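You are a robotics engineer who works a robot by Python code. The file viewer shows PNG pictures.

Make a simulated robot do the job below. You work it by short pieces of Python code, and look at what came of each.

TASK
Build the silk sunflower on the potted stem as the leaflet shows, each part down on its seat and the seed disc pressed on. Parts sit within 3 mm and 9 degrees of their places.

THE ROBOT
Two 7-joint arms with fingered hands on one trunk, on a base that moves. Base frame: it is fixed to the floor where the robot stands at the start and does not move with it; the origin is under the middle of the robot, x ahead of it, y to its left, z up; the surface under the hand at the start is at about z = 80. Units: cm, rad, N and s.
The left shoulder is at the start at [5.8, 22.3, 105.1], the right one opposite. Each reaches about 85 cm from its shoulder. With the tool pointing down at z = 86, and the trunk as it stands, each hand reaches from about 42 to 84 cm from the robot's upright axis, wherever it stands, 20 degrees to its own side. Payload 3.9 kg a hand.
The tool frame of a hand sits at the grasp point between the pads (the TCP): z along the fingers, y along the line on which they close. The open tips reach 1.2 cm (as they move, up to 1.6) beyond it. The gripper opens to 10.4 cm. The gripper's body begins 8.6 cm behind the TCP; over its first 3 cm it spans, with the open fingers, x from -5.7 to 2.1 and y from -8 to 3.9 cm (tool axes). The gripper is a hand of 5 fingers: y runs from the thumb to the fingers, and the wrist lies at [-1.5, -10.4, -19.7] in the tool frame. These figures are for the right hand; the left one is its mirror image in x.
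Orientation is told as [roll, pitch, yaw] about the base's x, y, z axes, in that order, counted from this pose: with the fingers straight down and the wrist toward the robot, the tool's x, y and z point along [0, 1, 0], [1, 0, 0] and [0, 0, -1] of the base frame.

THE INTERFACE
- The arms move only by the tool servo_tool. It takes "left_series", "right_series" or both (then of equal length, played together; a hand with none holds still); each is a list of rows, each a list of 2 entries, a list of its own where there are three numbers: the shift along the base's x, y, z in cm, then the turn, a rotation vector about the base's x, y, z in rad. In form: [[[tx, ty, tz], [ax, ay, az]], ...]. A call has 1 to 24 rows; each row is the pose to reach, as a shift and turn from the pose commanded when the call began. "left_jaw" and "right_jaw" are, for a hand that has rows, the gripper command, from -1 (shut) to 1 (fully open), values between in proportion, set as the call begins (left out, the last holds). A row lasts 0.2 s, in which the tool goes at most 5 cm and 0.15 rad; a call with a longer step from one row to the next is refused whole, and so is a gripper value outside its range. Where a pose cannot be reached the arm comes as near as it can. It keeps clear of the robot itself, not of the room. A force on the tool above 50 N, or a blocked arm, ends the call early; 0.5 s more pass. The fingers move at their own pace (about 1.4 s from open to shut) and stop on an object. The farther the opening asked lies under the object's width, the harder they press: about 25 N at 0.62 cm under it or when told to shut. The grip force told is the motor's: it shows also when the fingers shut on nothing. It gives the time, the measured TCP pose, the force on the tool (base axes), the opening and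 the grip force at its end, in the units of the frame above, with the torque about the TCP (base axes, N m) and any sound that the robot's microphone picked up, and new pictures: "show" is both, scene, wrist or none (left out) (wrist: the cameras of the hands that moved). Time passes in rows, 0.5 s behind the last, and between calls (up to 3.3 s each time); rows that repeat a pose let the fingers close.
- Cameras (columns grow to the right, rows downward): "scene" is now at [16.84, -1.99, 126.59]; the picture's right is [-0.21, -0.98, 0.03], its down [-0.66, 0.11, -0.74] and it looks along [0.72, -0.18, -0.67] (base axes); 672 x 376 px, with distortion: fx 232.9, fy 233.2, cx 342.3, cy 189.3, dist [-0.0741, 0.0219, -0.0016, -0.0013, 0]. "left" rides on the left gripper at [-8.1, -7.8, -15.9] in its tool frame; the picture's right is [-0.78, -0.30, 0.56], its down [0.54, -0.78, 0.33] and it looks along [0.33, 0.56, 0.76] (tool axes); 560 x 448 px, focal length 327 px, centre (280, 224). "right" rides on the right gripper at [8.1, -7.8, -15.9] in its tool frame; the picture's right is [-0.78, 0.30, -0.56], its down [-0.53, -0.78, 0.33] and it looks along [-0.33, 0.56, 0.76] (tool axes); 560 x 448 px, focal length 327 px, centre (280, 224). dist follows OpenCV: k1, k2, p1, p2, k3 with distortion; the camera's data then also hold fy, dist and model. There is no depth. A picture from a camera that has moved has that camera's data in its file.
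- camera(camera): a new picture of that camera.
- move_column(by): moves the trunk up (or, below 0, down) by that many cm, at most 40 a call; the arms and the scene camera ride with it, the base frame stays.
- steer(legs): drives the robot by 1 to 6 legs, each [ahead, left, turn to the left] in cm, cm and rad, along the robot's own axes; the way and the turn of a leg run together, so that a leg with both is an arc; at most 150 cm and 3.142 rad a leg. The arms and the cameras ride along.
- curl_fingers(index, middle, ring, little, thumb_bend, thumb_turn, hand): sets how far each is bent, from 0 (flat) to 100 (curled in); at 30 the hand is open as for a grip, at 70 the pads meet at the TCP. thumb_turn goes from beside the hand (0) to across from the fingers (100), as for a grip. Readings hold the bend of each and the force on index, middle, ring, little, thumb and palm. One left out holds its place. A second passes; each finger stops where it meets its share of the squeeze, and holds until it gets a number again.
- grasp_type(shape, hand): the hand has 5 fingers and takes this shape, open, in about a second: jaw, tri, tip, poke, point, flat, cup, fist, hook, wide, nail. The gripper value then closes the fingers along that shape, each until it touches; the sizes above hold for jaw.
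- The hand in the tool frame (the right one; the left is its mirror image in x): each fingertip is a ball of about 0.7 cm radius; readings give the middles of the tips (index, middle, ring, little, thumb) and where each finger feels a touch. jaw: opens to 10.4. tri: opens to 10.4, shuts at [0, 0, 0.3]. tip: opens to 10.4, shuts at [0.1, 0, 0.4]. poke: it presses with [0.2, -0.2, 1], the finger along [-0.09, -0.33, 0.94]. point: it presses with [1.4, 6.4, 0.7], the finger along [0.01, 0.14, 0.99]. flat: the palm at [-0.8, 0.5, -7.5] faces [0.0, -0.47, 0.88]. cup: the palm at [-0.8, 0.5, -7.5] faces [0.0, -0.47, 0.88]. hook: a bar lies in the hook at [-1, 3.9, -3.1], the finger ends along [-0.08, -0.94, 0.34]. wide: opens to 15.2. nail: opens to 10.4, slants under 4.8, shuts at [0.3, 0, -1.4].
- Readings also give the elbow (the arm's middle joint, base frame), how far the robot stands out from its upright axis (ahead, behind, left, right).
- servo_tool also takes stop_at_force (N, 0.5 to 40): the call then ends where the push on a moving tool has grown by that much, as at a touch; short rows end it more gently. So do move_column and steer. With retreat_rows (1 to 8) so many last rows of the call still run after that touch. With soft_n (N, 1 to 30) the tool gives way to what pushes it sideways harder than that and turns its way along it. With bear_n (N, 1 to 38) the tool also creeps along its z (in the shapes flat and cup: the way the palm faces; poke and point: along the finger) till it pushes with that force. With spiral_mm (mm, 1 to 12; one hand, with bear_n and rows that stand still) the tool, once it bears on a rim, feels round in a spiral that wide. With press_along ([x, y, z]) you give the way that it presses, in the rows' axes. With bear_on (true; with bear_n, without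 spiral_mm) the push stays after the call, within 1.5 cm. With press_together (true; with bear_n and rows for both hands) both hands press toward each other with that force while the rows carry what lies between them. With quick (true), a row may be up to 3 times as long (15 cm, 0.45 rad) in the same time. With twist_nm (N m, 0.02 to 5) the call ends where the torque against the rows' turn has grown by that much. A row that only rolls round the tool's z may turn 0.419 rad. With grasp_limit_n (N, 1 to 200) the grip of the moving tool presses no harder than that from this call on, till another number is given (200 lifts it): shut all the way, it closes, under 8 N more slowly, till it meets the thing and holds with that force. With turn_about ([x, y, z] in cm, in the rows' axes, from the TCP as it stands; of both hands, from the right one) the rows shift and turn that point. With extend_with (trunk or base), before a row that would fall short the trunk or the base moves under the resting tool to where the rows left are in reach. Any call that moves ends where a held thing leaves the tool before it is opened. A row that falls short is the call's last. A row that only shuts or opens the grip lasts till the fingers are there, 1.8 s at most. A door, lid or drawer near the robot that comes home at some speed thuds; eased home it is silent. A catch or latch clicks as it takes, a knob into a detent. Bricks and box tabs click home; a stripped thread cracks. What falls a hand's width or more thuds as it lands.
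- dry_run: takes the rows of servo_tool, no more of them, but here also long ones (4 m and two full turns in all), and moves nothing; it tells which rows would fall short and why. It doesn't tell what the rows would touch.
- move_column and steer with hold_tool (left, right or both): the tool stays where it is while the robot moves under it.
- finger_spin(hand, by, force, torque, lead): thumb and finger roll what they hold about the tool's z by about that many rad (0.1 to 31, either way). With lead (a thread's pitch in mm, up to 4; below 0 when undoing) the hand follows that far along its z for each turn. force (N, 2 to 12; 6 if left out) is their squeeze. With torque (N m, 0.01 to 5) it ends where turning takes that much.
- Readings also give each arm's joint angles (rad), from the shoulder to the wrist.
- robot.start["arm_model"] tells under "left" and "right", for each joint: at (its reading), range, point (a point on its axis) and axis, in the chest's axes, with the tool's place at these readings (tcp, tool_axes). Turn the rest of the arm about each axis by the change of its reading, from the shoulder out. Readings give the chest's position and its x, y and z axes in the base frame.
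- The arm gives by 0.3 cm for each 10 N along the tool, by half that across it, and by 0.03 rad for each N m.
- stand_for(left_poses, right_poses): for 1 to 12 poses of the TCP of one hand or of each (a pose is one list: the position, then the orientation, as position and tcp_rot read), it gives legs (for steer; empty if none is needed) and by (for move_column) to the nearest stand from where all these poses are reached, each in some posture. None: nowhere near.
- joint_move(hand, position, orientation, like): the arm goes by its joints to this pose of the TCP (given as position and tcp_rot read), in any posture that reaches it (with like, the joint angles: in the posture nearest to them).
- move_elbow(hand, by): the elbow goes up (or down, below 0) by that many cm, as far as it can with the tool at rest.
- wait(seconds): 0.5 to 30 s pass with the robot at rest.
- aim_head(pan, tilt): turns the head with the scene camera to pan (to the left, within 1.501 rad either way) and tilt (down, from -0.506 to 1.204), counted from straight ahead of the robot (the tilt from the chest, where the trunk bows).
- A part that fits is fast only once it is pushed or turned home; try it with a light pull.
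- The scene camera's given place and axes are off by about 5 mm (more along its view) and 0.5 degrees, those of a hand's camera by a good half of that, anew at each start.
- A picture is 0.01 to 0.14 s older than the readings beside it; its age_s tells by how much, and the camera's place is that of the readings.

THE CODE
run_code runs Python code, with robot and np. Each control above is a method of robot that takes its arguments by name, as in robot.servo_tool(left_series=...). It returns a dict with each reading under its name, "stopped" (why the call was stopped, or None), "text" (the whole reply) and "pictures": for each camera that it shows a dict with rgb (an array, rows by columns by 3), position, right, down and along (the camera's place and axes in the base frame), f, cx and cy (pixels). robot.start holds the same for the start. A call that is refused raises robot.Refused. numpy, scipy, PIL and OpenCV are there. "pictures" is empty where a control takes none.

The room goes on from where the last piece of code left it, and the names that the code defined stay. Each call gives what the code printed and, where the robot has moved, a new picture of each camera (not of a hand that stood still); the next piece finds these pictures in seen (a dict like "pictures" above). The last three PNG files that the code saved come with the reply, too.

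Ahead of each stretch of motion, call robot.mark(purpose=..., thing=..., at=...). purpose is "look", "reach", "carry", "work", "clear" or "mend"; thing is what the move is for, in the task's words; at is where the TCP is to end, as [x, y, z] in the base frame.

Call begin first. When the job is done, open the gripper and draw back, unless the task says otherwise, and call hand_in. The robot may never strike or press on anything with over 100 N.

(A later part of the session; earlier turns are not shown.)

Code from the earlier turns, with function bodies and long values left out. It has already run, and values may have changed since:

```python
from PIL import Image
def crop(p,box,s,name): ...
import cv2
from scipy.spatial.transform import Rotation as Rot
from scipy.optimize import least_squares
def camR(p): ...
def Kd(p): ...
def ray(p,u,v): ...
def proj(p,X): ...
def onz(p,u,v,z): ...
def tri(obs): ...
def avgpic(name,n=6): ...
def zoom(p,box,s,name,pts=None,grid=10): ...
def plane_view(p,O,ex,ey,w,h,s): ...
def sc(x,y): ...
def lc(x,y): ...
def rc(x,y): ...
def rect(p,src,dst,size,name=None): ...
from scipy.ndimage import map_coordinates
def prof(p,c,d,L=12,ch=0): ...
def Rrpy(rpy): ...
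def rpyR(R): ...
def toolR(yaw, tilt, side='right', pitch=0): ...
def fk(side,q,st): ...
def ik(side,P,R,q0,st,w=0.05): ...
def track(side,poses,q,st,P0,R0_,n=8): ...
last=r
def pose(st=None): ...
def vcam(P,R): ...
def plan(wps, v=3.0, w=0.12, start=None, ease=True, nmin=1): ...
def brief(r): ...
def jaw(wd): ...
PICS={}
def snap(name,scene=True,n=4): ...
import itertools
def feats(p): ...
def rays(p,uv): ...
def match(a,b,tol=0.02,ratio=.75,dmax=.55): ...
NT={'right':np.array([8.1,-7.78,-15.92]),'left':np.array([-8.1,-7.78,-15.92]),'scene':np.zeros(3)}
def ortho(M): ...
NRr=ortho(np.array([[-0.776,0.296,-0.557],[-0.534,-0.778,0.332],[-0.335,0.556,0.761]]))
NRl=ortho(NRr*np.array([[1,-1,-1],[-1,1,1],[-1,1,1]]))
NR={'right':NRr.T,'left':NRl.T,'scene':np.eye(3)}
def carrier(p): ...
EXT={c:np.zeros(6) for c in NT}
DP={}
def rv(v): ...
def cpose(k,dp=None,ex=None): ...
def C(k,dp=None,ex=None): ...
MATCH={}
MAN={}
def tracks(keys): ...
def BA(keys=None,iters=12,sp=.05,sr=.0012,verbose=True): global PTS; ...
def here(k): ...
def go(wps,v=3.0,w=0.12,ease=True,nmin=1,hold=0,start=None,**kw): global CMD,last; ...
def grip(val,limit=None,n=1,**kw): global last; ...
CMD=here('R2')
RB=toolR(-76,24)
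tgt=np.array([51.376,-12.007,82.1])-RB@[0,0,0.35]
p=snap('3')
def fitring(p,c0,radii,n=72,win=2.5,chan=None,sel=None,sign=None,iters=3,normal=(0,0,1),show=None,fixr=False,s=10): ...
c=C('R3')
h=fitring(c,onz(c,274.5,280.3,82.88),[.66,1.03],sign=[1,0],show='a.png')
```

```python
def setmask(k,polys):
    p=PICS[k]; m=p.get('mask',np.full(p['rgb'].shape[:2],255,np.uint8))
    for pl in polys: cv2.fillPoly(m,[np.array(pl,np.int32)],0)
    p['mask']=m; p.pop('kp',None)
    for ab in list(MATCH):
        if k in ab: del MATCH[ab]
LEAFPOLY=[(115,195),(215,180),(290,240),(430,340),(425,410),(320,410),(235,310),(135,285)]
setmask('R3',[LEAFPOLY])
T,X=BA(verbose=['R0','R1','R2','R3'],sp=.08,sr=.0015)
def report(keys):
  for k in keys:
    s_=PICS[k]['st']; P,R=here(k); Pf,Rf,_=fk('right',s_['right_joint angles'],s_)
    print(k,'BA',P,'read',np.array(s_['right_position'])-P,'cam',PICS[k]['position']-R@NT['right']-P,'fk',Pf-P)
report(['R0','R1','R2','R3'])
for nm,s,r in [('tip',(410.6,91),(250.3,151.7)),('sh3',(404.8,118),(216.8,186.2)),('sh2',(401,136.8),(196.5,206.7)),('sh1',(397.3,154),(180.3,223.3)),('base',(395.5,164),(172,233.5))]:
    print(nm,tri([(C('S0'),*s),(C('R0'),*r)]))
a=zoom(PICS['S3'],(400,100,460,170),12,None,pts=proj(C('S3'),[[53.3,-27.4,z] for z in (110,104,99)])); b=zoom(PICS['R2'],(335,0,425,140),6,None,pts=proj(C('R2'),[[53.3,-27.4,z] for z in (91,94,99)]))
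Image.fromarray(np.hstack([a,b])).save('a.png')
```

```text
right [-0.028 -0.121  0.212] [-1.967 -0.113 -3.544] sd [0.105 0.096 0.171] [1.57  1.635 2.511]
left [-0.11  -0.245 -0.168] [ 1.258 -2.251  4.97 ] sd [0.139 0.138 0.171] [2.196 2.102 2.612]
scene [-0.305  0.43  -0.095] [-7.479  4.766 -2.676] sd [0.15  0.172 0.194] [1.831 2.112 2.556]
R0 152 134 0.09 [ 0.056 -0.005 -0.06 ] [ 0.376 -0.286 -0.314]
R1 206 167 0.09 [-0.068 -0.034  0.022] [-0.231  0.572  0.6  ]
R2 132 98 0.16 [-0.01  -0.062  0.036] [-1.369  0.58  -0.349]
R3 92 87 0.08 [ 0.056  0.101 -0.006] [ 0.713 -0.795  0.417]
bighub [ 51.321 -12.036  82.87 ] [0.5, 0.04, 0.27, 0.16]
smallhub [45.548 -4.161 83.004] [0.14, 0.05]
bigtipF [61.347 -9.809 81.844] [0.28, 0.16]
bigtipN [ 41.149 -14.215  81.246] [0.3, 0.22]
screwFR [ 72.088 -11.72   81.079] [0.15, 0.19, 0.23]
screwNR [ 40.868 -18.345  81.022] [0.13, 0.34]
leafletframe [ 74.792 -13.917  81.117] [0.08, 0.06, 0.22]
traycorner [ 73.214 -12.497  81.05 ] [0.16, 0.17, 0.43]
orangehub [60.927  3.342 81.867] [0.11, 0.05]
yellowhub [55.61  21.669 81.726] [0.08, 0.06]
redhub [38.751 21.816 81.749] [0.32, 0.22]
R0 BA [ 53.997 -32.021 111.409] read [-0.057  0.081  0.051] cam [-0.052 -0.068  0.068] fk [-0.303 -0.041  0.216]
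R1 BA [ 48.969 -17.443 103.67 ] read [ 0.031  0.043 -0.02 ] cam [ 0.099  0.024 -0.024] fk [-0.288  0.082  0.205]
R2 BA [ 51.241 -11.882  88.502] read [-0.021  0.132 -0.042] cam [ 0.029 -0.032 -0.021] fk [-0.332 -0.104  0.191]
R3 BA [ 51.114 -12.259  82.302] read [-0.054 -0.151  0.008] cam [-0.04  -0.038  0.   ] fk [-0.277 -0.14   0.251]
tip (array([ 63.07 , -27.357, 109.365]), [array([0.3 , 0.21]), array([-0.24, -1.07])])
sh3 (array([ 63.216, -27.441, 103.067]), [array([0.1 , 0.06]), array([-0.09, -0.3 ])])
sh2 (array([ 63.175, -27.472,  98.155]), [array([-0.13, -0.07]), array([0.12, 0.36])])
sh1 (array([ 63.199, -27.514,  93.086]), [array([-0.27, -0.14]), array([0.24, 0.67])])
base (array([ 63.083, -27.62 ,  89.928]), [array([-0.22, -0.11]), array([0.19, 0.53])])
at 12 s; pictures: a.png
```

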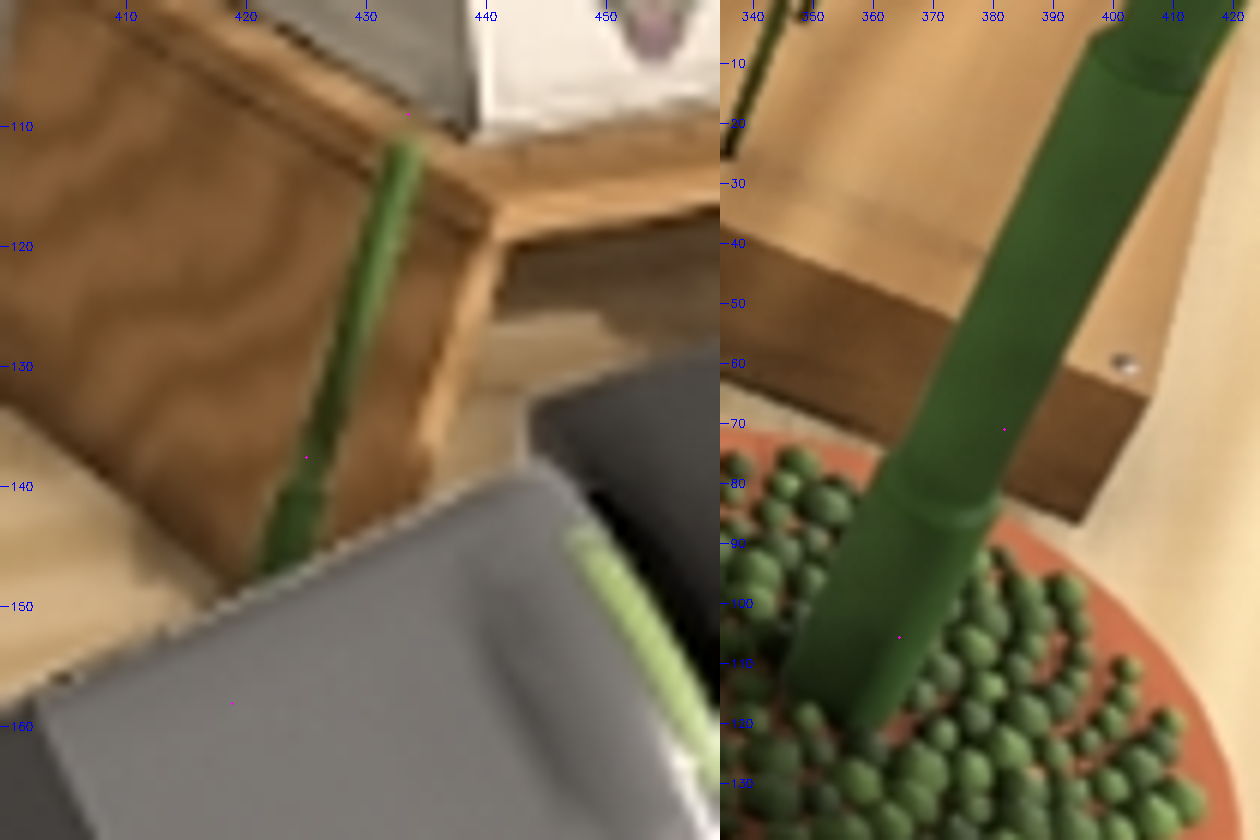

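```python
def srad(z): return .73 if z<93.05 else .6 if z<98.1 else .42 if z<103.05 else .24
def stemedges(c,xy,zs,win=3):
    img=c['rgb'].astype(float); out=[]
    for z in zs:
        Xc=np.r_[xy,z]; d=np.cross([0,0,1],Xc-c['position']); d/=np.linalg.norm(d)
        u=proj(c,Xc); tg=proj(c,Xc+[0,0,.1])-u; tg/=np.linalg.norm(tg); nn=np.array([tg[1],-tg[0]])
        s=(proj(c,Xc+d*.1)-u)@nn*10
        if s<0: nn=-nn; s=-s
        e=[]
        for sg in (-1,1):
            t=sg*srad(z)*s+np.arange(-win,win+.01,.1)
            f=lambda t:np.stack([map_coordinates(img[...,ch],[u[1]+t*nn[1],u[0]+t*nn[0]],order=1) for ch in range(3)],1)
            dv=np.linalg.norm(f(t+.6)-f(t-.6),axis=1); i=dv.argmax()
            if i in (0,len(t)-1) or dv[i]<8: break
            wv=np.maximum(dv-.6*dv[i],0)*(np.abs(t-t[i])<1.3); e.append(wv@t/wv.sum())
        if len(e)==2: out.append((z,u+nn*np.mean(e),(e[1]-e[0])/s/2,u+nn*e[0],u+nn*e[1]))
    return out
def fitstem(spec,xy,win=3,pr=True):
    xy=np.array(xy,float)
    for it in range(3):
        A=[];b=[];info=[]
        for k,zs in spec:
            c=C(k); E=stemedges(c,xy,zs,win if c['f']>300 else min(win,1.5))
            if not E: continue
            r=rays(c,[e[1] for e in E]); n=np.c_[r[:,1],-r[:,0]]; n/=np.linalg.norm(n,axis=1,keepdims=True)
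            off=n@c['position'][:2]-n@xy; nm=n.mean(0); w=1 if c['f']>300 else .4
            A.append(nm*w); b.append(np.median(off)*w); info.append((k,nm.round(2),np.median(off).round(3),np.std(off).round(3),len(E),np.median([e[2]-srad(e[0]) for e in E]).round(3)))
        A=np.array(A); xy=xy+np.linalg.solve(A.T@A+1e-3*np.eye(2),A.T@np.array(b))
    if pr:
        for i in info: print('  ',i)
    return xy
STEM=fitstem([('R2',np.arange(93.8,97.5,.2)),('S3',np.arange(104,108.6,.3)),('S1',np.r_[np.arange(94,97.5,.3),np.arange(99,102.5,.3)]),('R3',np.arange(90.6,91.8,.2))],[53.55,-27.4]); print(STEM)
print(fitstem([('R0',np.arange(104,108.6,.2)),('R0',np.arange(99,102.5,.2)),('R0',np.arange(94,97.5,.2)),('S0',np.arange(104,108.6,.3)),('S0',np.arange(94,102.5,.3))],[63.15,-27.4]))
c=C('R3'); h=fitring(c,onz(c,274.5,280.3,82.88),[.66,1.03],sign=[1,0]); HUB=c['R'].T@(h[0]-c['P']); AX=c['R'].T@[0,0,1]; print(HUB,AX)
CMD=(c['P'],c['R'])
RS=toolR(22,24)
wp=[(CMD[0]+[0,0,4],CMD[1]),([50.5,-11.5,101],toolR(-55,24)),([50.5,-14,112],toolR(-20,24)),(np.r_[STEM,113.3]-RS@HUB,RS)]
rows,PP,RR=plan(wp,v=3.6,w=.125,start=CMD); print(len(rows)); print(robot.dry_run(right_series=rows)['text'])
for P,R in zip(PP,RR):
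    ax=R@c['R'].T@[np.cos(.066),np.sin(.066),0]; hb=P+R@HUB
    t=np.clip((STEM-hb[:2])@ax[:2],-10.5,10.5)
    print(P.round(1),np.degrees(rpyR(R)).round(0),'leaf-stem',np.linalg.norm(hb[:2]+t*ax[:2]-STEM).round(1))
res=track('right',[(wp[-1][0],RS),(wp[-1][0]-[0,0,18.5],RS)],np.array(last['right_joint angles']),last,*CMD)
print(res)
```

```text
('R2', array([-0.99, -0.14]), np.float64(0.007), np.float64(0.004), 19, np.float64(0.036))
   ('S3', array([-0.57, -0.82]), np.float64(-0.001), np.float64(0.05), 11, np.float64(-0.047))
   ('S1', array([-0.57, -0.82]), np.float64(0.057), np.float64(0.03), 24, np.float64(0.023))
   ('R3', array([-0.99, -0.15]), np.float64(0.001), np.float64(0.012), 5, np.float64(0.11))
[ 53.761 -27.848]
   ('R0', array([-0.2 , -0.98]), np.float64(0.006), np.float64(0.003), 23, np.float64(0.007))
   ('R0', array([-0.2 , -0.98]), np.float64(0.003), np.float64(0.005), 18, np.float64(0.006))
   ('R0', array([-0.2 , -0.98]), np.float64(-0.01), np.float64(0.051), 18, np.float64(0.086))
   ('S0', array([-0.48, -0.87]), np.float64(-0.011), np.float64(0.036), 16, np.float64(0.014))
   ('S0', array([-0.48, -0.87]), np.float64(0.018), np.float64(0.044), 27, np.float64(0.034))
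[ 63.378 -27.505]
[ 0.449 -0.142 -0.432] [ 0.409  0.003 -0.912]
20
every row is in reach
right fingertips at the last pose, as now bent (base frame): [[54.9, -27.4, 112.6], [54.7, -30.9, 117.3], [55.0, -32.7, 117.4], [55.4, -33.9, 117.5], [52.1, -28.6, 112.6]]
[ 51.1 -12.3  84.2] [ 24.  -0. -76.] leaf-stem 15.9
[ 51.1 -12.3  86.4] [ 24.  -0. -76.] leaf-stem 15.9
[ 51.1 -12.2  88.9] [ 24.  -0. -73.] leaf-stem 16.0
[ 50.9 -12.   91.8] [ 24.  -0. -69.] leaf-stem 16.2
[ 50.8 -11.8  94.9] [ 24.  -0. -64.] leaf-stem 16.4
[ 50.6 -11.6  98. ] [ 24.  -0. -60.] leaf-stem 16.5
[ 50.5 -11.5 100.8] [ 24.  -0. -55.] leaf-stem 16.4
[ 50.5 -11.6 103.5] [ 24.   0. -49.] leaf-stem 15.8
[ 50.5 -11.9 106.3] [ 24.   0. -42.] leaf-stem 14.7
[ 50.5 -12.4 108.9] [ 24.   0. -35.] leaf-stem 13.4
[ 50.5 -13.1 110.9] [ 24.   0. -28.] leaf-stem 11.9
[ 50.5 -13.8 111.9] [ 24.   0. -22.] leaf-stem 10.3
[ 50.6 -14.8 112.2] [ 24.   0. -15.] leaf-stem 8.6
[ 50.9 -16.2 112.3] [24.  0. -8.] leaf-stem 6.6
[ 51.3 -18.  112.5] [24.  0. -2.] leaf-stem 4.7
[ 51.8 -20.  112.6] [24.  0.  4.] leaf-stem 3.0
[ 52.4 -22.2 112.7] [24.  0.  9.] leaf-stem 1.7
[ 53.  -24.3 112.7] [24.  0. 14.] leaf-stem 0.7
[ 53.5 -26.2 112.7] [24.  0. 18.] leaf-stem 0.2
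[ 54.  -28.  112.7] [24.  0. 22.] leaf-stem 0.0
[(array([ 2.313,  0.992, -1.651,  1.326, -1.004,  1.363, -2.961]), np.float64(0.004118677791196452), np.float64(0.00437368039073784)), (array([ 1.706,  1.17 , -1.344,  1.621, -1.244,  1.089, -2.982]), np.float64(0.012593432626700672), np.float64(0.012593432626700672))]
at 12 s; pictures: scene
```

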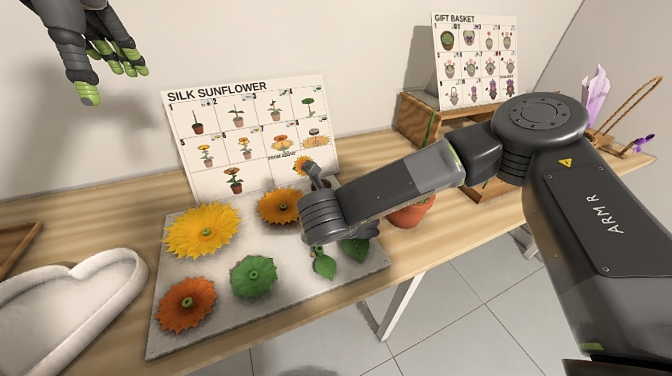

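```python
robot.mark(purpose='carry',thing='large pair of leaves',at=[54.0,-28.0,94.5])
RS=toolR(20.5,24)
wp=[(CMD[0]+[0,0,4],CMD[1]),([50.5,-11.5,101],toolR(-55,24)),([50.5,-14,112],toolR(-20,24)),(np.r_[STEM,112.9]-RS@HUB,RS)]
go(wp,v=3.6,w=.125)
p=snap('4')
zoom(p,(0,0,560,448),2,'a.png',grid=40); zoom(PICS['S4'],(370,50,500,180),8,'b.png');
```

```text
t 16.1 stopped None P [53.99, -28.37, 112.45] rpy [0.42, 0.004, 0.363] F [-0.4, 0.3, -0.8] T [0.01, -0.02, 0.03] w 1.76 grip 11.8 [10.3, 0.1, 0.0, 0.0, 10.2, 0.0]
  tips [0.05, 1.22, 0.27] [0.01, -1.77, 0.34] q [2.239, 1.002, -1.496, 1.34, -1.089, 1.422, -2.902] chest [2.1, -0.14, 105.52]
  EXTRA ['right_touch: [[0.05, 0.74, 0.28], -, -, -, [0.14, -1.32, 0.25]]', "right joints allow a turn about the tool's z of: [2.094, 0.0]"]
  cmd [ 53.976 -28.018 112.323] [0.419 0.    0.358]
at 16 s; pictures: scene, right, a.png, b.png
```

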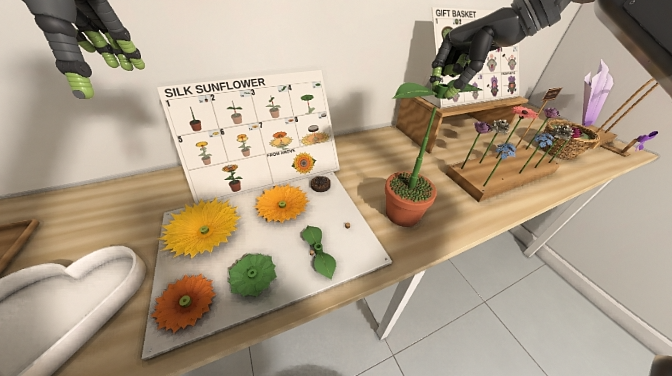

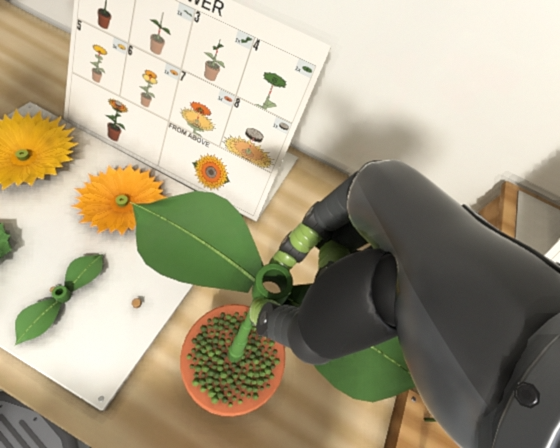

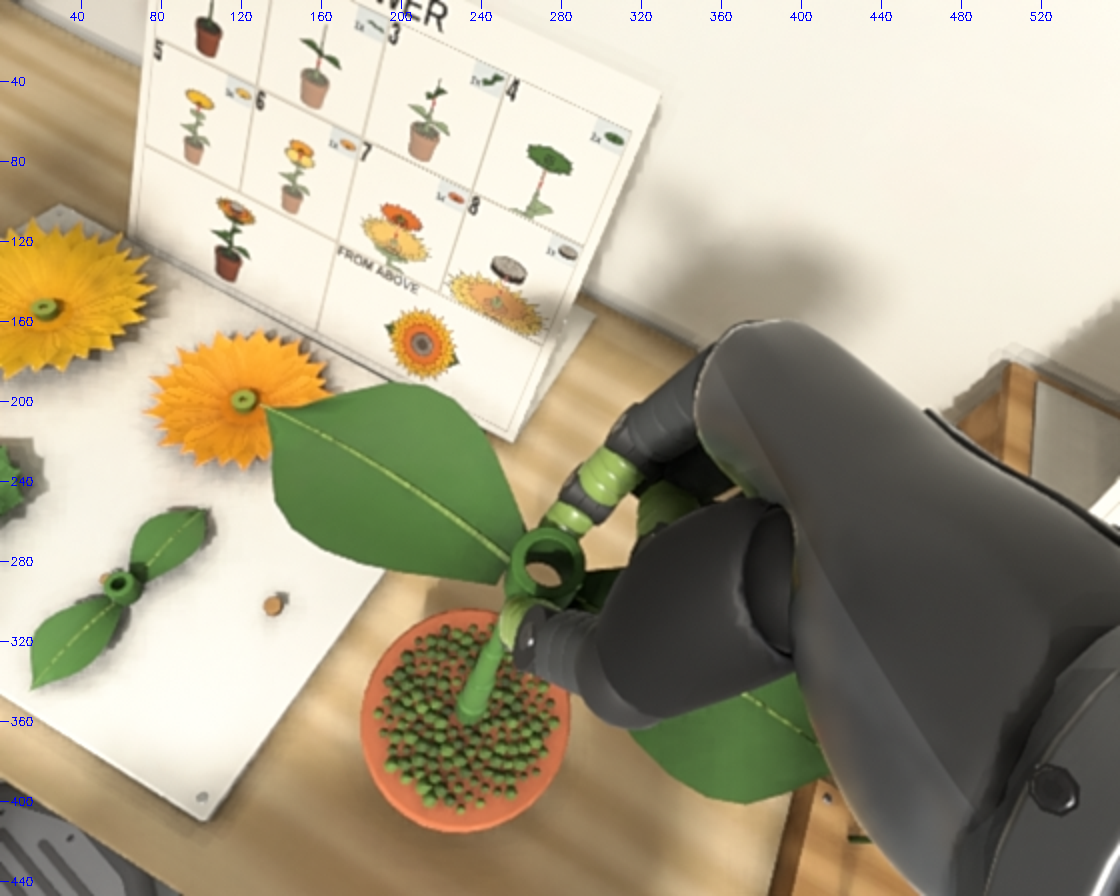

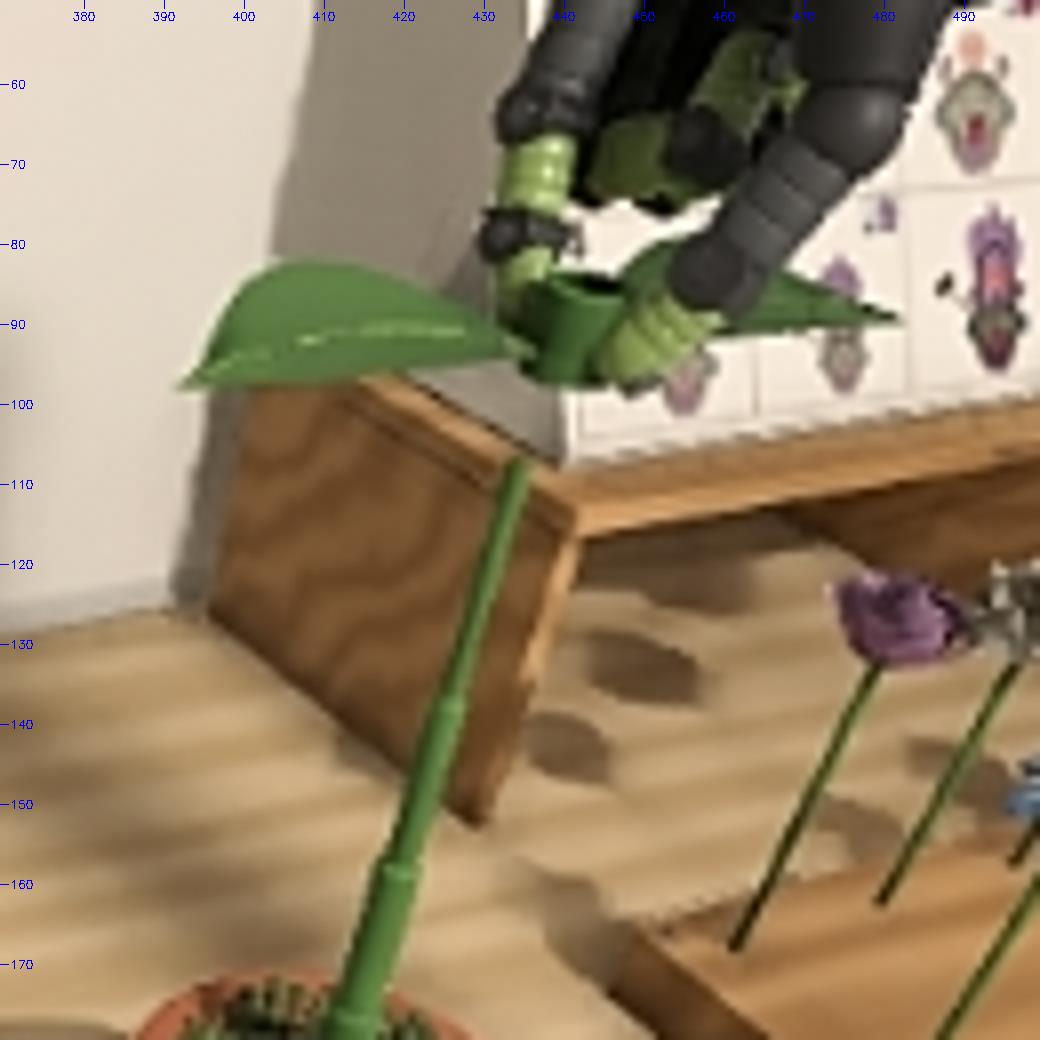

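```python
setmask('R4',[LEAFPOLY])
setmask('S4',[[(385,0),(672,0),(672,120),(560,60),(500,100),(385,105)]])
T,X=BA(verbose=['R2','R3','R4','S4'],sp=.08,sr=.0015)
report(['R2','R3','R4'])
STEM=fitstem([('R2',np.arange(93.8,97.5,.2)),('S3',np.arange(104,108.6,.3)),('S4',np.r_[np.arange(99,102.5,.3),np.arange(104,108.6,.3)]),('R3',np.arange(90.6,91.8,.2)),('R4',np.arange(99,102,.2))],STEM); print(STEM)
c=C('R4'); ax=c['R']@AX; h0=c['P']+c['R']@HUB
h=fitring(c,h0,[.69,1.08],sign=[1,0],normal=ax); print(h,h0,ax)
circ=lambda cen,r,n=40: np.array(cen)+r*np.c_[np.cos(np.arange(n)*2*np.pi/n),np.sin(np.arange(n)*2*np.pi/n),np.zeros(n)]
pts=np.vstack([circ(h[0],.69),circ(h[0]-2*ax,.69),circ(np.r_[STEM,109.3],.24,12),circ(np.r_[STEM,98.1],.6,20),circ(np.r_[STEM,93.1],.73,20)])
zoom(c,(215,255,305,370),10,'a.png',pts=proj(c,pts))
s=C('S4'); zoom(s,(415,70,465,125),18,'b.png',pts=proj(s,np.vstack([circ(h[0],1.08),circ(h[0]-2*ax,1.08),circ(np.r_[STEM,109.3],.24,12)])));
```

```text
right [-0.123 -0.124  0.147] [-1.3    1.73  -1.976] sd [0.085 0.077 0.137] [1.324 1.199 2.18 ]
left [-0.162 -0.412 -0.211] [-0.665 -0.349  5.014] sd [0.127 0.127 0.156] [1.964 1.86  2.431]
scene [-0.378  0.157 -0.294] [-12.785   6.274  -2.098] sd [0.132 0.147 0.162] [1.585 2.016 2.044]
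R2 137 100 0.18 [-0.017 -0.068  0.003] [-0.951 -0.653  0.563]
R3 93 85 0.09 [0.073 0.096 0.035] [0.137 0.227 0.185]
R4 230 181 0.12 [ 0.085 -0.036  0.026] [-0.475  0.473 -2.134]
S4 150 113 0.22 [0.058 0.1   0.076] [-0.97   1.651 -0.892]
bighub [ 51.238 -12.028  82.858] [0.49, 0.12, 0.27, 0.21]
smallhub [45.467 -4.148 82.986] [0.2, 0.07]
bigtipF [61.283 -9.808 81.818] [0.34, 0.18]
bigtipN [ 41.054 -14.217  81.152] [0.27, 0.21]
screwFR [ 72.04  -11.724  81.071] [0.18, 0.22, 0.26]
screwNR [ 40.777 -18.347  80.966] [0.14, 0.4]
leafletframe [ 74.746 -13.926  81.112] [0.13, 0.01, 0.15]
traycorner [ 73.167 -12.503  81.044] [0.13, 0.13, 0.38]
orangehub [60.887  3.371 81.821] [0.11, 0.05]
yellowhub [55.552 21.731 81.744] [0.09, 0.06]
redhub [38.675 21.873 81.806] [0.51, 0.29]
R2 BA [ 51.234 -11.888  88.469] read [-0.014  0.138 -0.009] cam [ 0.065 -0.018  0.01 ] fk [-0.324 -0.098  0.224]
R3 BA [ 51.131 -12.264  82.343] read [-0.071 -0.146 -0.033] cam [-0.078 -0.043 -0.037] fk [-0.295 -0.135  0.21 ]
R4 BA [ 54.024 -28.477 112.459] read [-0.034  0.107 -0.009] cam [-0.139 -0.06  -0.048] fk [-0.362  0.123  0.193]
   ('R2', array([-0.99, -0.14]), np.float64(0.023), np.float64(0.004), 19, np.float64(0.036))
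   ('S3', array([-0.58, -0.82]), np.float64(-0.002), np.float64(0.04), 12, np.float64(-0.055))
   ('S4', array([-0.58, -0.81]), np.float64(-0.001), np.float64(0.054), 13, np.float64(-0.108))
   ('R3', array([-0.99, -0.15]), np.float64(-0.013), np.float64(0.011), 5, np.float64(0.116))
   ('R4', array([ 0.34, -0.94]), np.float64(0.005), np.float64(0.004), 15, np.float64(0.039))
[ 53.652 -27.855]
(array([ 53.759, -28.416, 113.038]), array([0.744, 1.08 ]), np.float64(0.01864783378081547), array([274.069, 281.231])) [ 53.811 -28.307 113.037] [0.006 0.005 1.   ]
at 16 s; pictures: a.png, b.png
```

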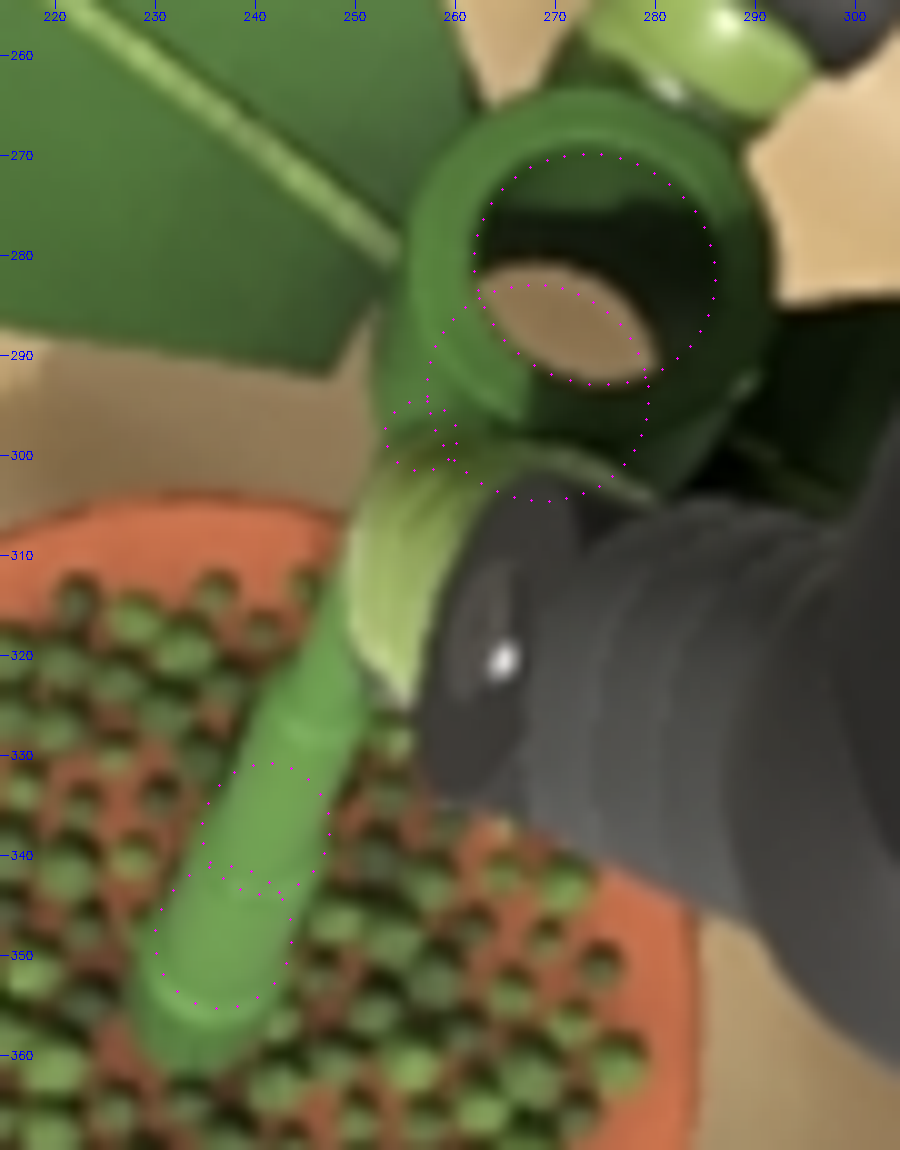

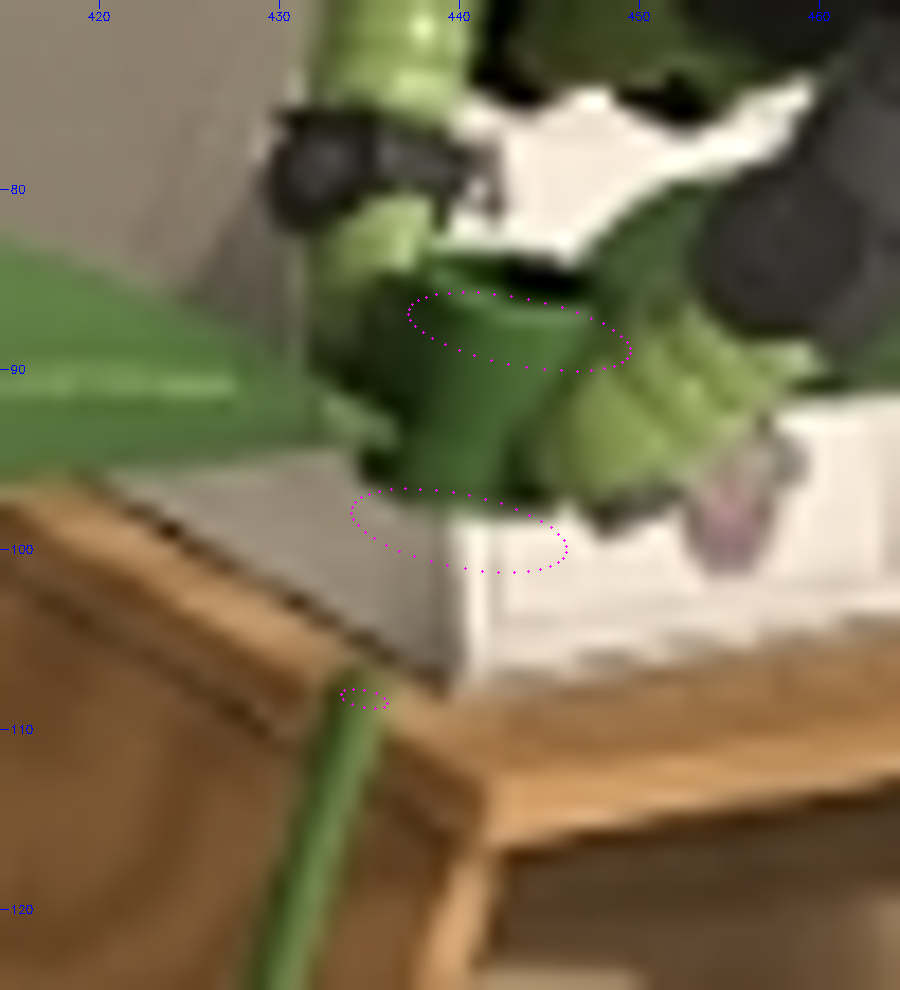

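```python
c=C('R4'); hub=onz(c,274.07,281.0,113.33); HUB=c['R'].T@(hub-c['P']); print(hub,HUB)
CMD=(c['P'],c['R'])
d=np.r_[STEM-hub[:2],0]; print(d)
go([(CMD[0]+d+[0,0,-1.0],CMD[1]),(CMD[0]+d+[0,0,-4.6],CMD[1])],v=.45,stop_at_force=2.5)
p=snap('5')
zoom(p,(215,235,325,370),9,'a.png'); zoom(PICS['S5'],(400,70,470,140),14,'b.png');
```

```text
[ 53.644 -28.442 113.33 ] [ 0.507 -0.347 -0.726]
[0.008 0.587 0.   ]
t 19.7 stopped None P [53.89, -27.39, 107.8] rpy [0.417, 0.005, 0.362] F [-0.3, -0.8, 0.3] T [-0.01, 0.03, -0.01] w 1.66 grip 11.9 [9.6, 0.0, 0.0, 0.0, 10.0, 0.0]
  tips [0.06, 1.32, 0.4] [0.03, -1.65, 0.15] q [2.157, 1.061, -1.501, 1.47, -1.121, 1.321, -2.878] chest [2.12, -0.13, 105.52]
  EXTRA ['right_touch: [[0.02, 0.93, 0.32], -, -, -, [0.06, -1.09, 0.31]]', "right joints allow a turn about the tool's z of: [2.269, 0.0]"]
  cmd [ 54.033 -27.89  107.859] [0.42  0.004 0.361]
at 20 s; pictures: scene, right, a.png, b.png
```

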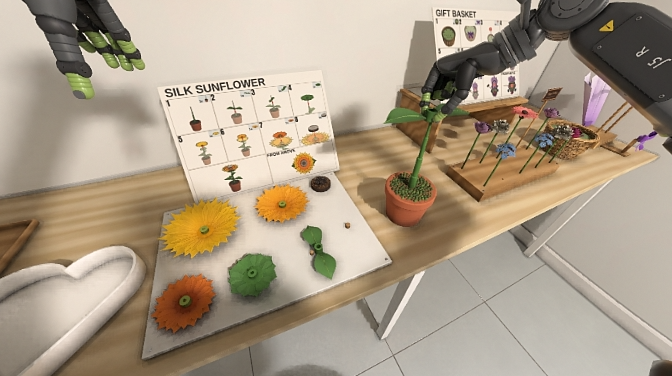

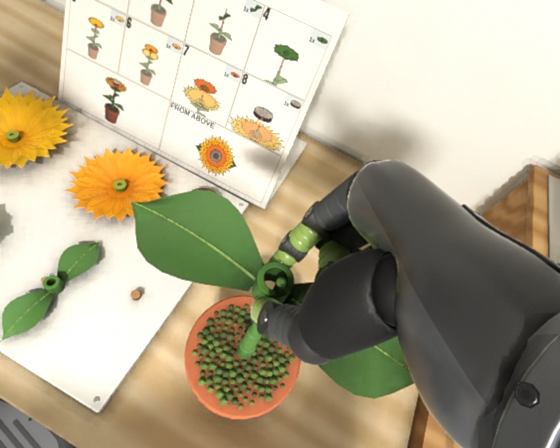

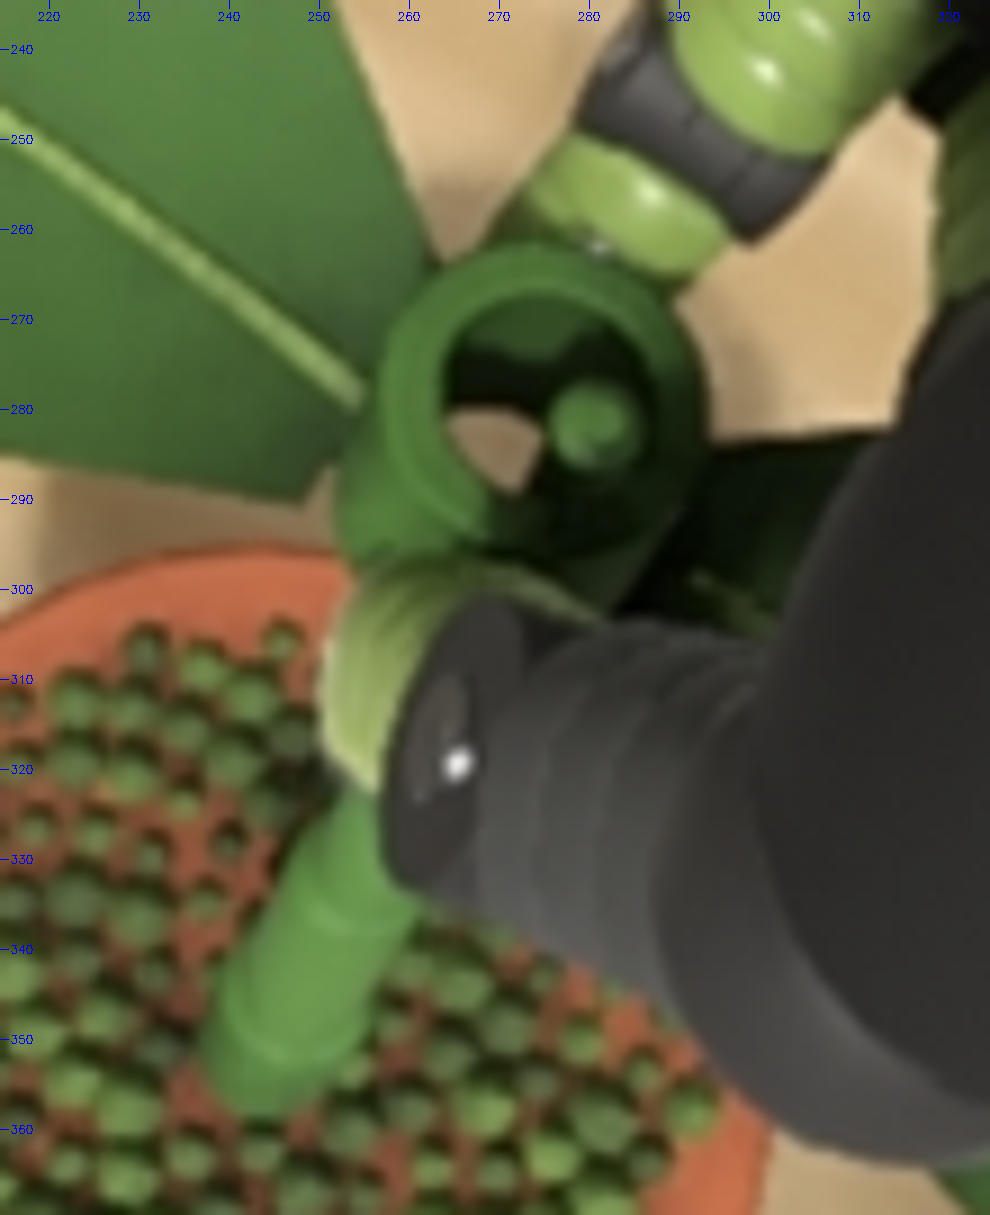

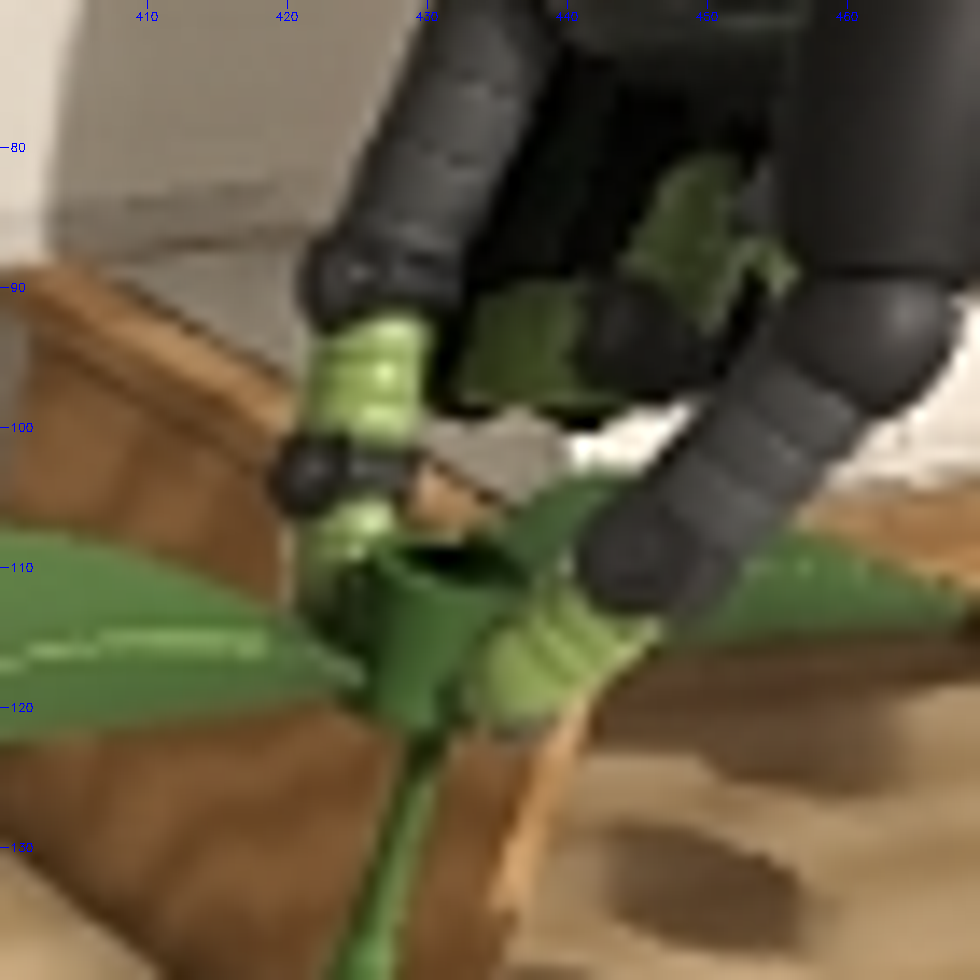

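```python
setmask('R5',[LEAFPOLY])
setmask('S5',[[(380,0),(672,0),(672,120),(560,60),(500,130),(380,130)]])
for k in PICS:
    if k[0]=='S': setmask(k,[[(0,0),(160,0),(160,120),(0,150)]])
T,X=BA(verbose=['R2','R3','R4','R5','S5'],sp=.08,sr=.0015)
report(['R2','R3','R4','R5'])
STEM=fitstem([('R2',np.arange(93.8,97.5,.2)),('S3',np.arange(104,108.6,.3)),('S4',np.r_[np.arange(99,102.5,.3),np.arange(104,108.6,.3)]),('R3',np.arange(90.6,91.8,.2)),('R4',np.arange(99,102,.2)),('R5',np.arange(94,97,.2))],STEM); print(STEM)
c=C('R5'); h0=c['P']+c['R']@HUB
h=fitring(c,onz(c,275,279,h0[2]),[.69,1.075],sign=[0,0],win=2,sel=[lambda a:True,lambda a:True],show='a.png',s=14); print(h,h0)
print('tip',[onz(c,280.5,281.5,z) for z in (109.2,109.4,109.6)])
print(tri([(c,280.5,281.3),(C('S4'),434.7,107),(C('S3'),433.3,111.5)]))
s=C('S5'); zoom(s,(405,95,455,150),18,'b.png',pts=proj(s,np.vstack([circ(h[0],1.08),circ(h[0]-[0,0,1.8],1.08),circ(np.r_[STEM,109.3],.24,12)])));
```

```text
right [-0.13  -0.147  0.136] [-1.055  1.752 -2.002] sd [0.08  0.072 0.13 ] [1.244 1.075 2.104]
left [-0.18  -0.42  -0.235] [-0.048 -0.216  4.577] sd [0.125 0.124 0.152] [1.894 1.805 2.381]
scene [-0.403  0.166 -0.298] [-12.596   6.379  -2.135] sd [0.125 0.143 0.153] [1.46  1.955 1.899]
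R2 144 103 0.19 [-0.015 -0.093 -0.004] [-0.802 -0.682  0.327]
R3 98 86 0.09 [0.075 0.109 0.044] [ 0.338  0.309 -0.197]
R4 461 385 0.12 [ 0.084 -0.006  0.03 ] [-0.171  0.078 -1.363]
R5 462 409 0.1 [ 0.001 -0.038 -0.036] [-0.514  0.258 -0.778]
S5 130 101 0.16 [0.006 0.03  0.025] [-0.391  0.573 -0.134]
bighub [ 51.219 -12.009  82.897] [0.49, 0.11, 0.34, 0.19]
smallhub [45.442 -4.137 83.026] [0.18, 0.06]
bigtipF [61.226 -9.785 81.91 ] [0.29, 0.16]
bigtipN [ 41.04  -14.207  81.156] [0.39, 0.28]
screwFR [ 71.974 -11.704  81.13 ] [0.17, 0.21, 0.33]
screwNR [ 40.76  -18.323  81.002] [0.15, 0.44]
leafletframe [ 74.681 -13.904  81.161] [0.1, 0.04, 0.11]
traycorner [ 73.1   -12.482  81.101] [0.09, 0.15, 0.32]
orangehub [60.833  3.375 81.882] [0.1, 0.05]
yellowhub [55.495 21.714 81.809] [0.09, 0.06]
redhub [38.633 21.849 81.876] [0.5, 0.29]
R2 BA [ 51.236 -11.913  88.461] read [-0.016  0.163 -0.001] cam [0.061 0.009 0.017] fk [-0.327 -0.073  0.232]
R3 BA [ 51.133 -12.251  82.353] read [-0.073 -0.159 -0.043] cam [-0.084 -0.053 -0.049] fk [-0.296 -0.148  0.201]
R4 BA [ 54.024 -28.447 112.463] read [-0.034  0.077 -0.013] cam [-0.133 -0.078 -0.048] fk [-0.362  0.094  0.189]
R5 BA [ 53.89  -27.542 107.859] read [ 0.     0.152 -0.059] cam [-0.006 -0.091  0.129] fk [-0.297  0.109  0.275]
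   ('R2', array([-0.99, -0.14]), np.float64(0.017), np.float64(0.004), 19, np.float64(0.035))
   ('S3', array([-0.58, -0.82]), np.float64(-0.005), np.float64(0.056), 12, np.float64(-0.055))
   ('S4', array([-0.58, -0.81]), np.float64(0.007), np.float64(0.055), 13, np.float64(-0.107))
   ('R3', array([-0.99, -0.15]), np.float64(-0.015), np.float64(0.011), 6, np.float64(0.107))
   ('R4', array([ 0.34, -0.94]), np.float64(0.012), np.float64(0.004), 15, np.float64(0.039))
   ('R5', array([ 0.22, -0.97]), np.float64(-0.011), np.float64(0.028), 15, np.float64(0.063))
[ 53.631 -27.831]
(array([ 53.664, -27.472, 108.731]), array([0.67 , 1.052]), np.float64(0.012900257406469606), array([275.285, 278.261])) [ 53.51  -27.506 108.731]
tip [array([ 53.508, -27.856, 109.2  ]), array([ 53.42 , -27.876, 109.4  ]), array([ 53.331, -27.896, 109.6  ])]
(array([ 53.507, -27.761, 109.525]), [array([-0.2 , -3.18]), array([0.31, 0.56]), array([ 0.42, -0.03])])
at 20 s; pictures: a.png, b.png
```

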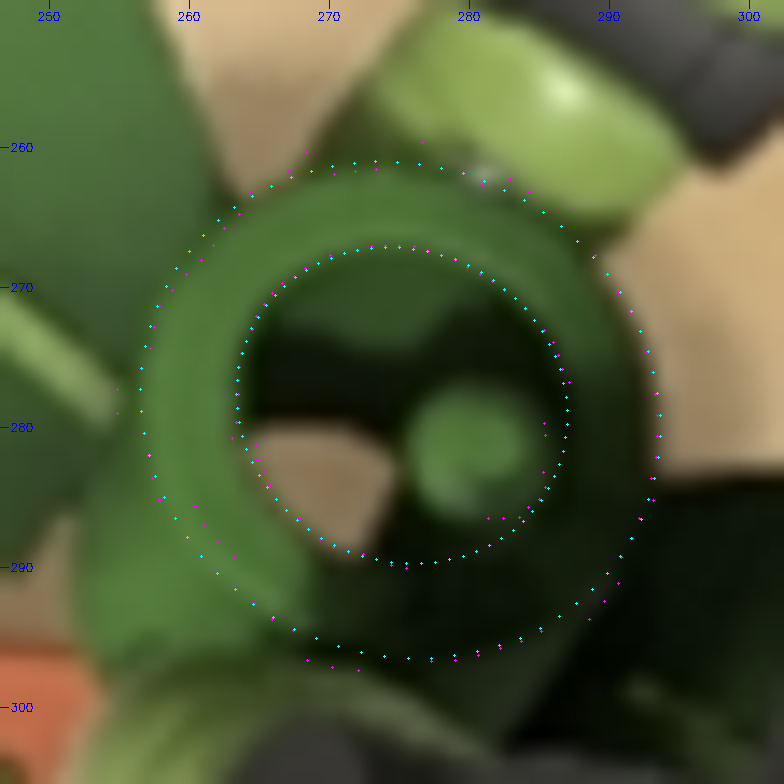

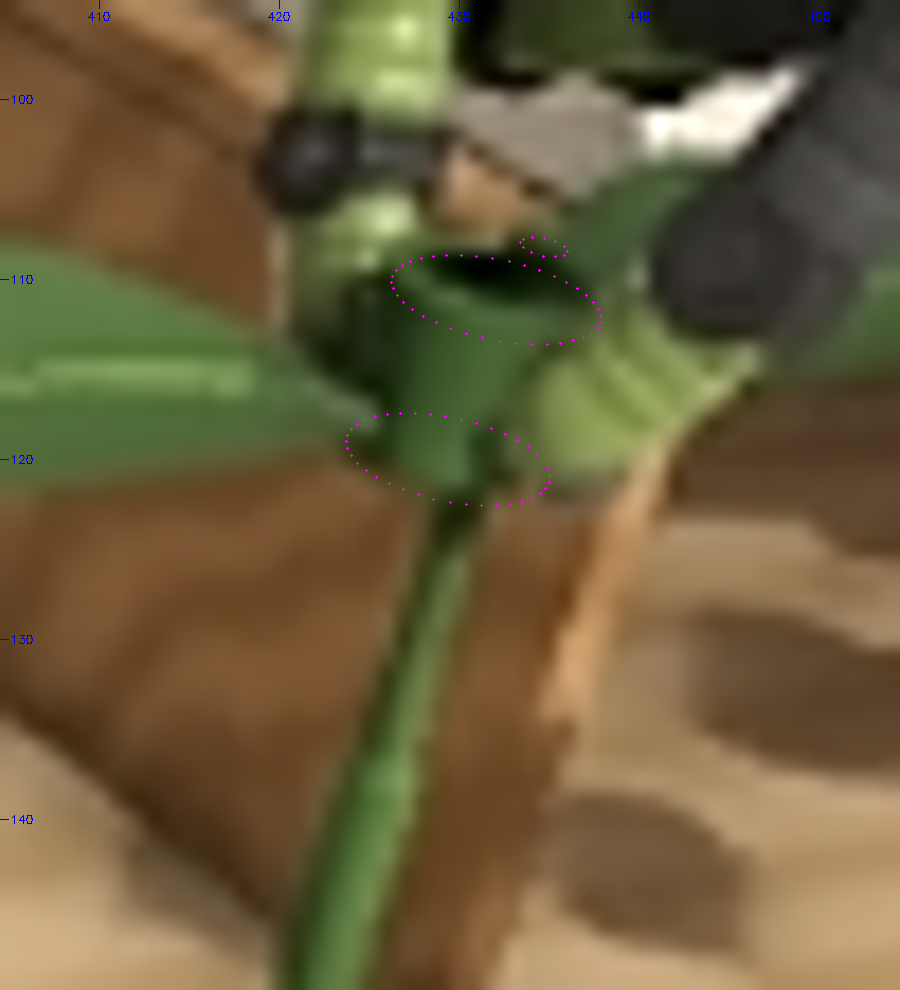

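```python
c=C('R5'); HUB=c['R'].T@(h[0]-c['P']); print(HUB)
CMD=(c['P'],c['R'])
d=np.array([-.07,-.27,0])
go([(CMD[0]+d+[0,0,-3.2],CMD[1]),(CMD[0]+d+[0,0,-7.9],CMD[1])],v=.6,stop_at_force=2.5)
p=snap('6')
zoom(p,(215,150,345,370),5,'a.png'); zoom(PICS['S6'],(390,70,490,180),10,'b.png');
```

```text
[ 0.486 -0.19  -0.736]
t 23.6 stopped None P [53.78, -27.66, 99.85] rpy [0.417, 0.005, 0.362] F [-0.5, -0.2, 0.1] T [0.01, 0.01, -0.02] w 1.65 grip 12.4 [9.7, 0.0, 0.0, 0.0, 9.6, 0.0]
  tips [0.06, 1.32, 0.4] [0.13, -1.73, 0.25] q [1.984, 1.152, -1.522, 1.6, -1.169, 1.15, -2.918] chest [1.93, -0.08, 105.91]
  EXTRA ['right_touch: [[0.0, 0.91, 0.27], -, -, -, [0.13, -1.22, 0.28]]', "right joints allow a turn about the tool's z of: [2.443, 0.0]"]
  cmd [ 53.82  -27.812  99.959] [0.418 0.006 0.362]
at 24 s; pictures: scene, right, a.png, b.png
```

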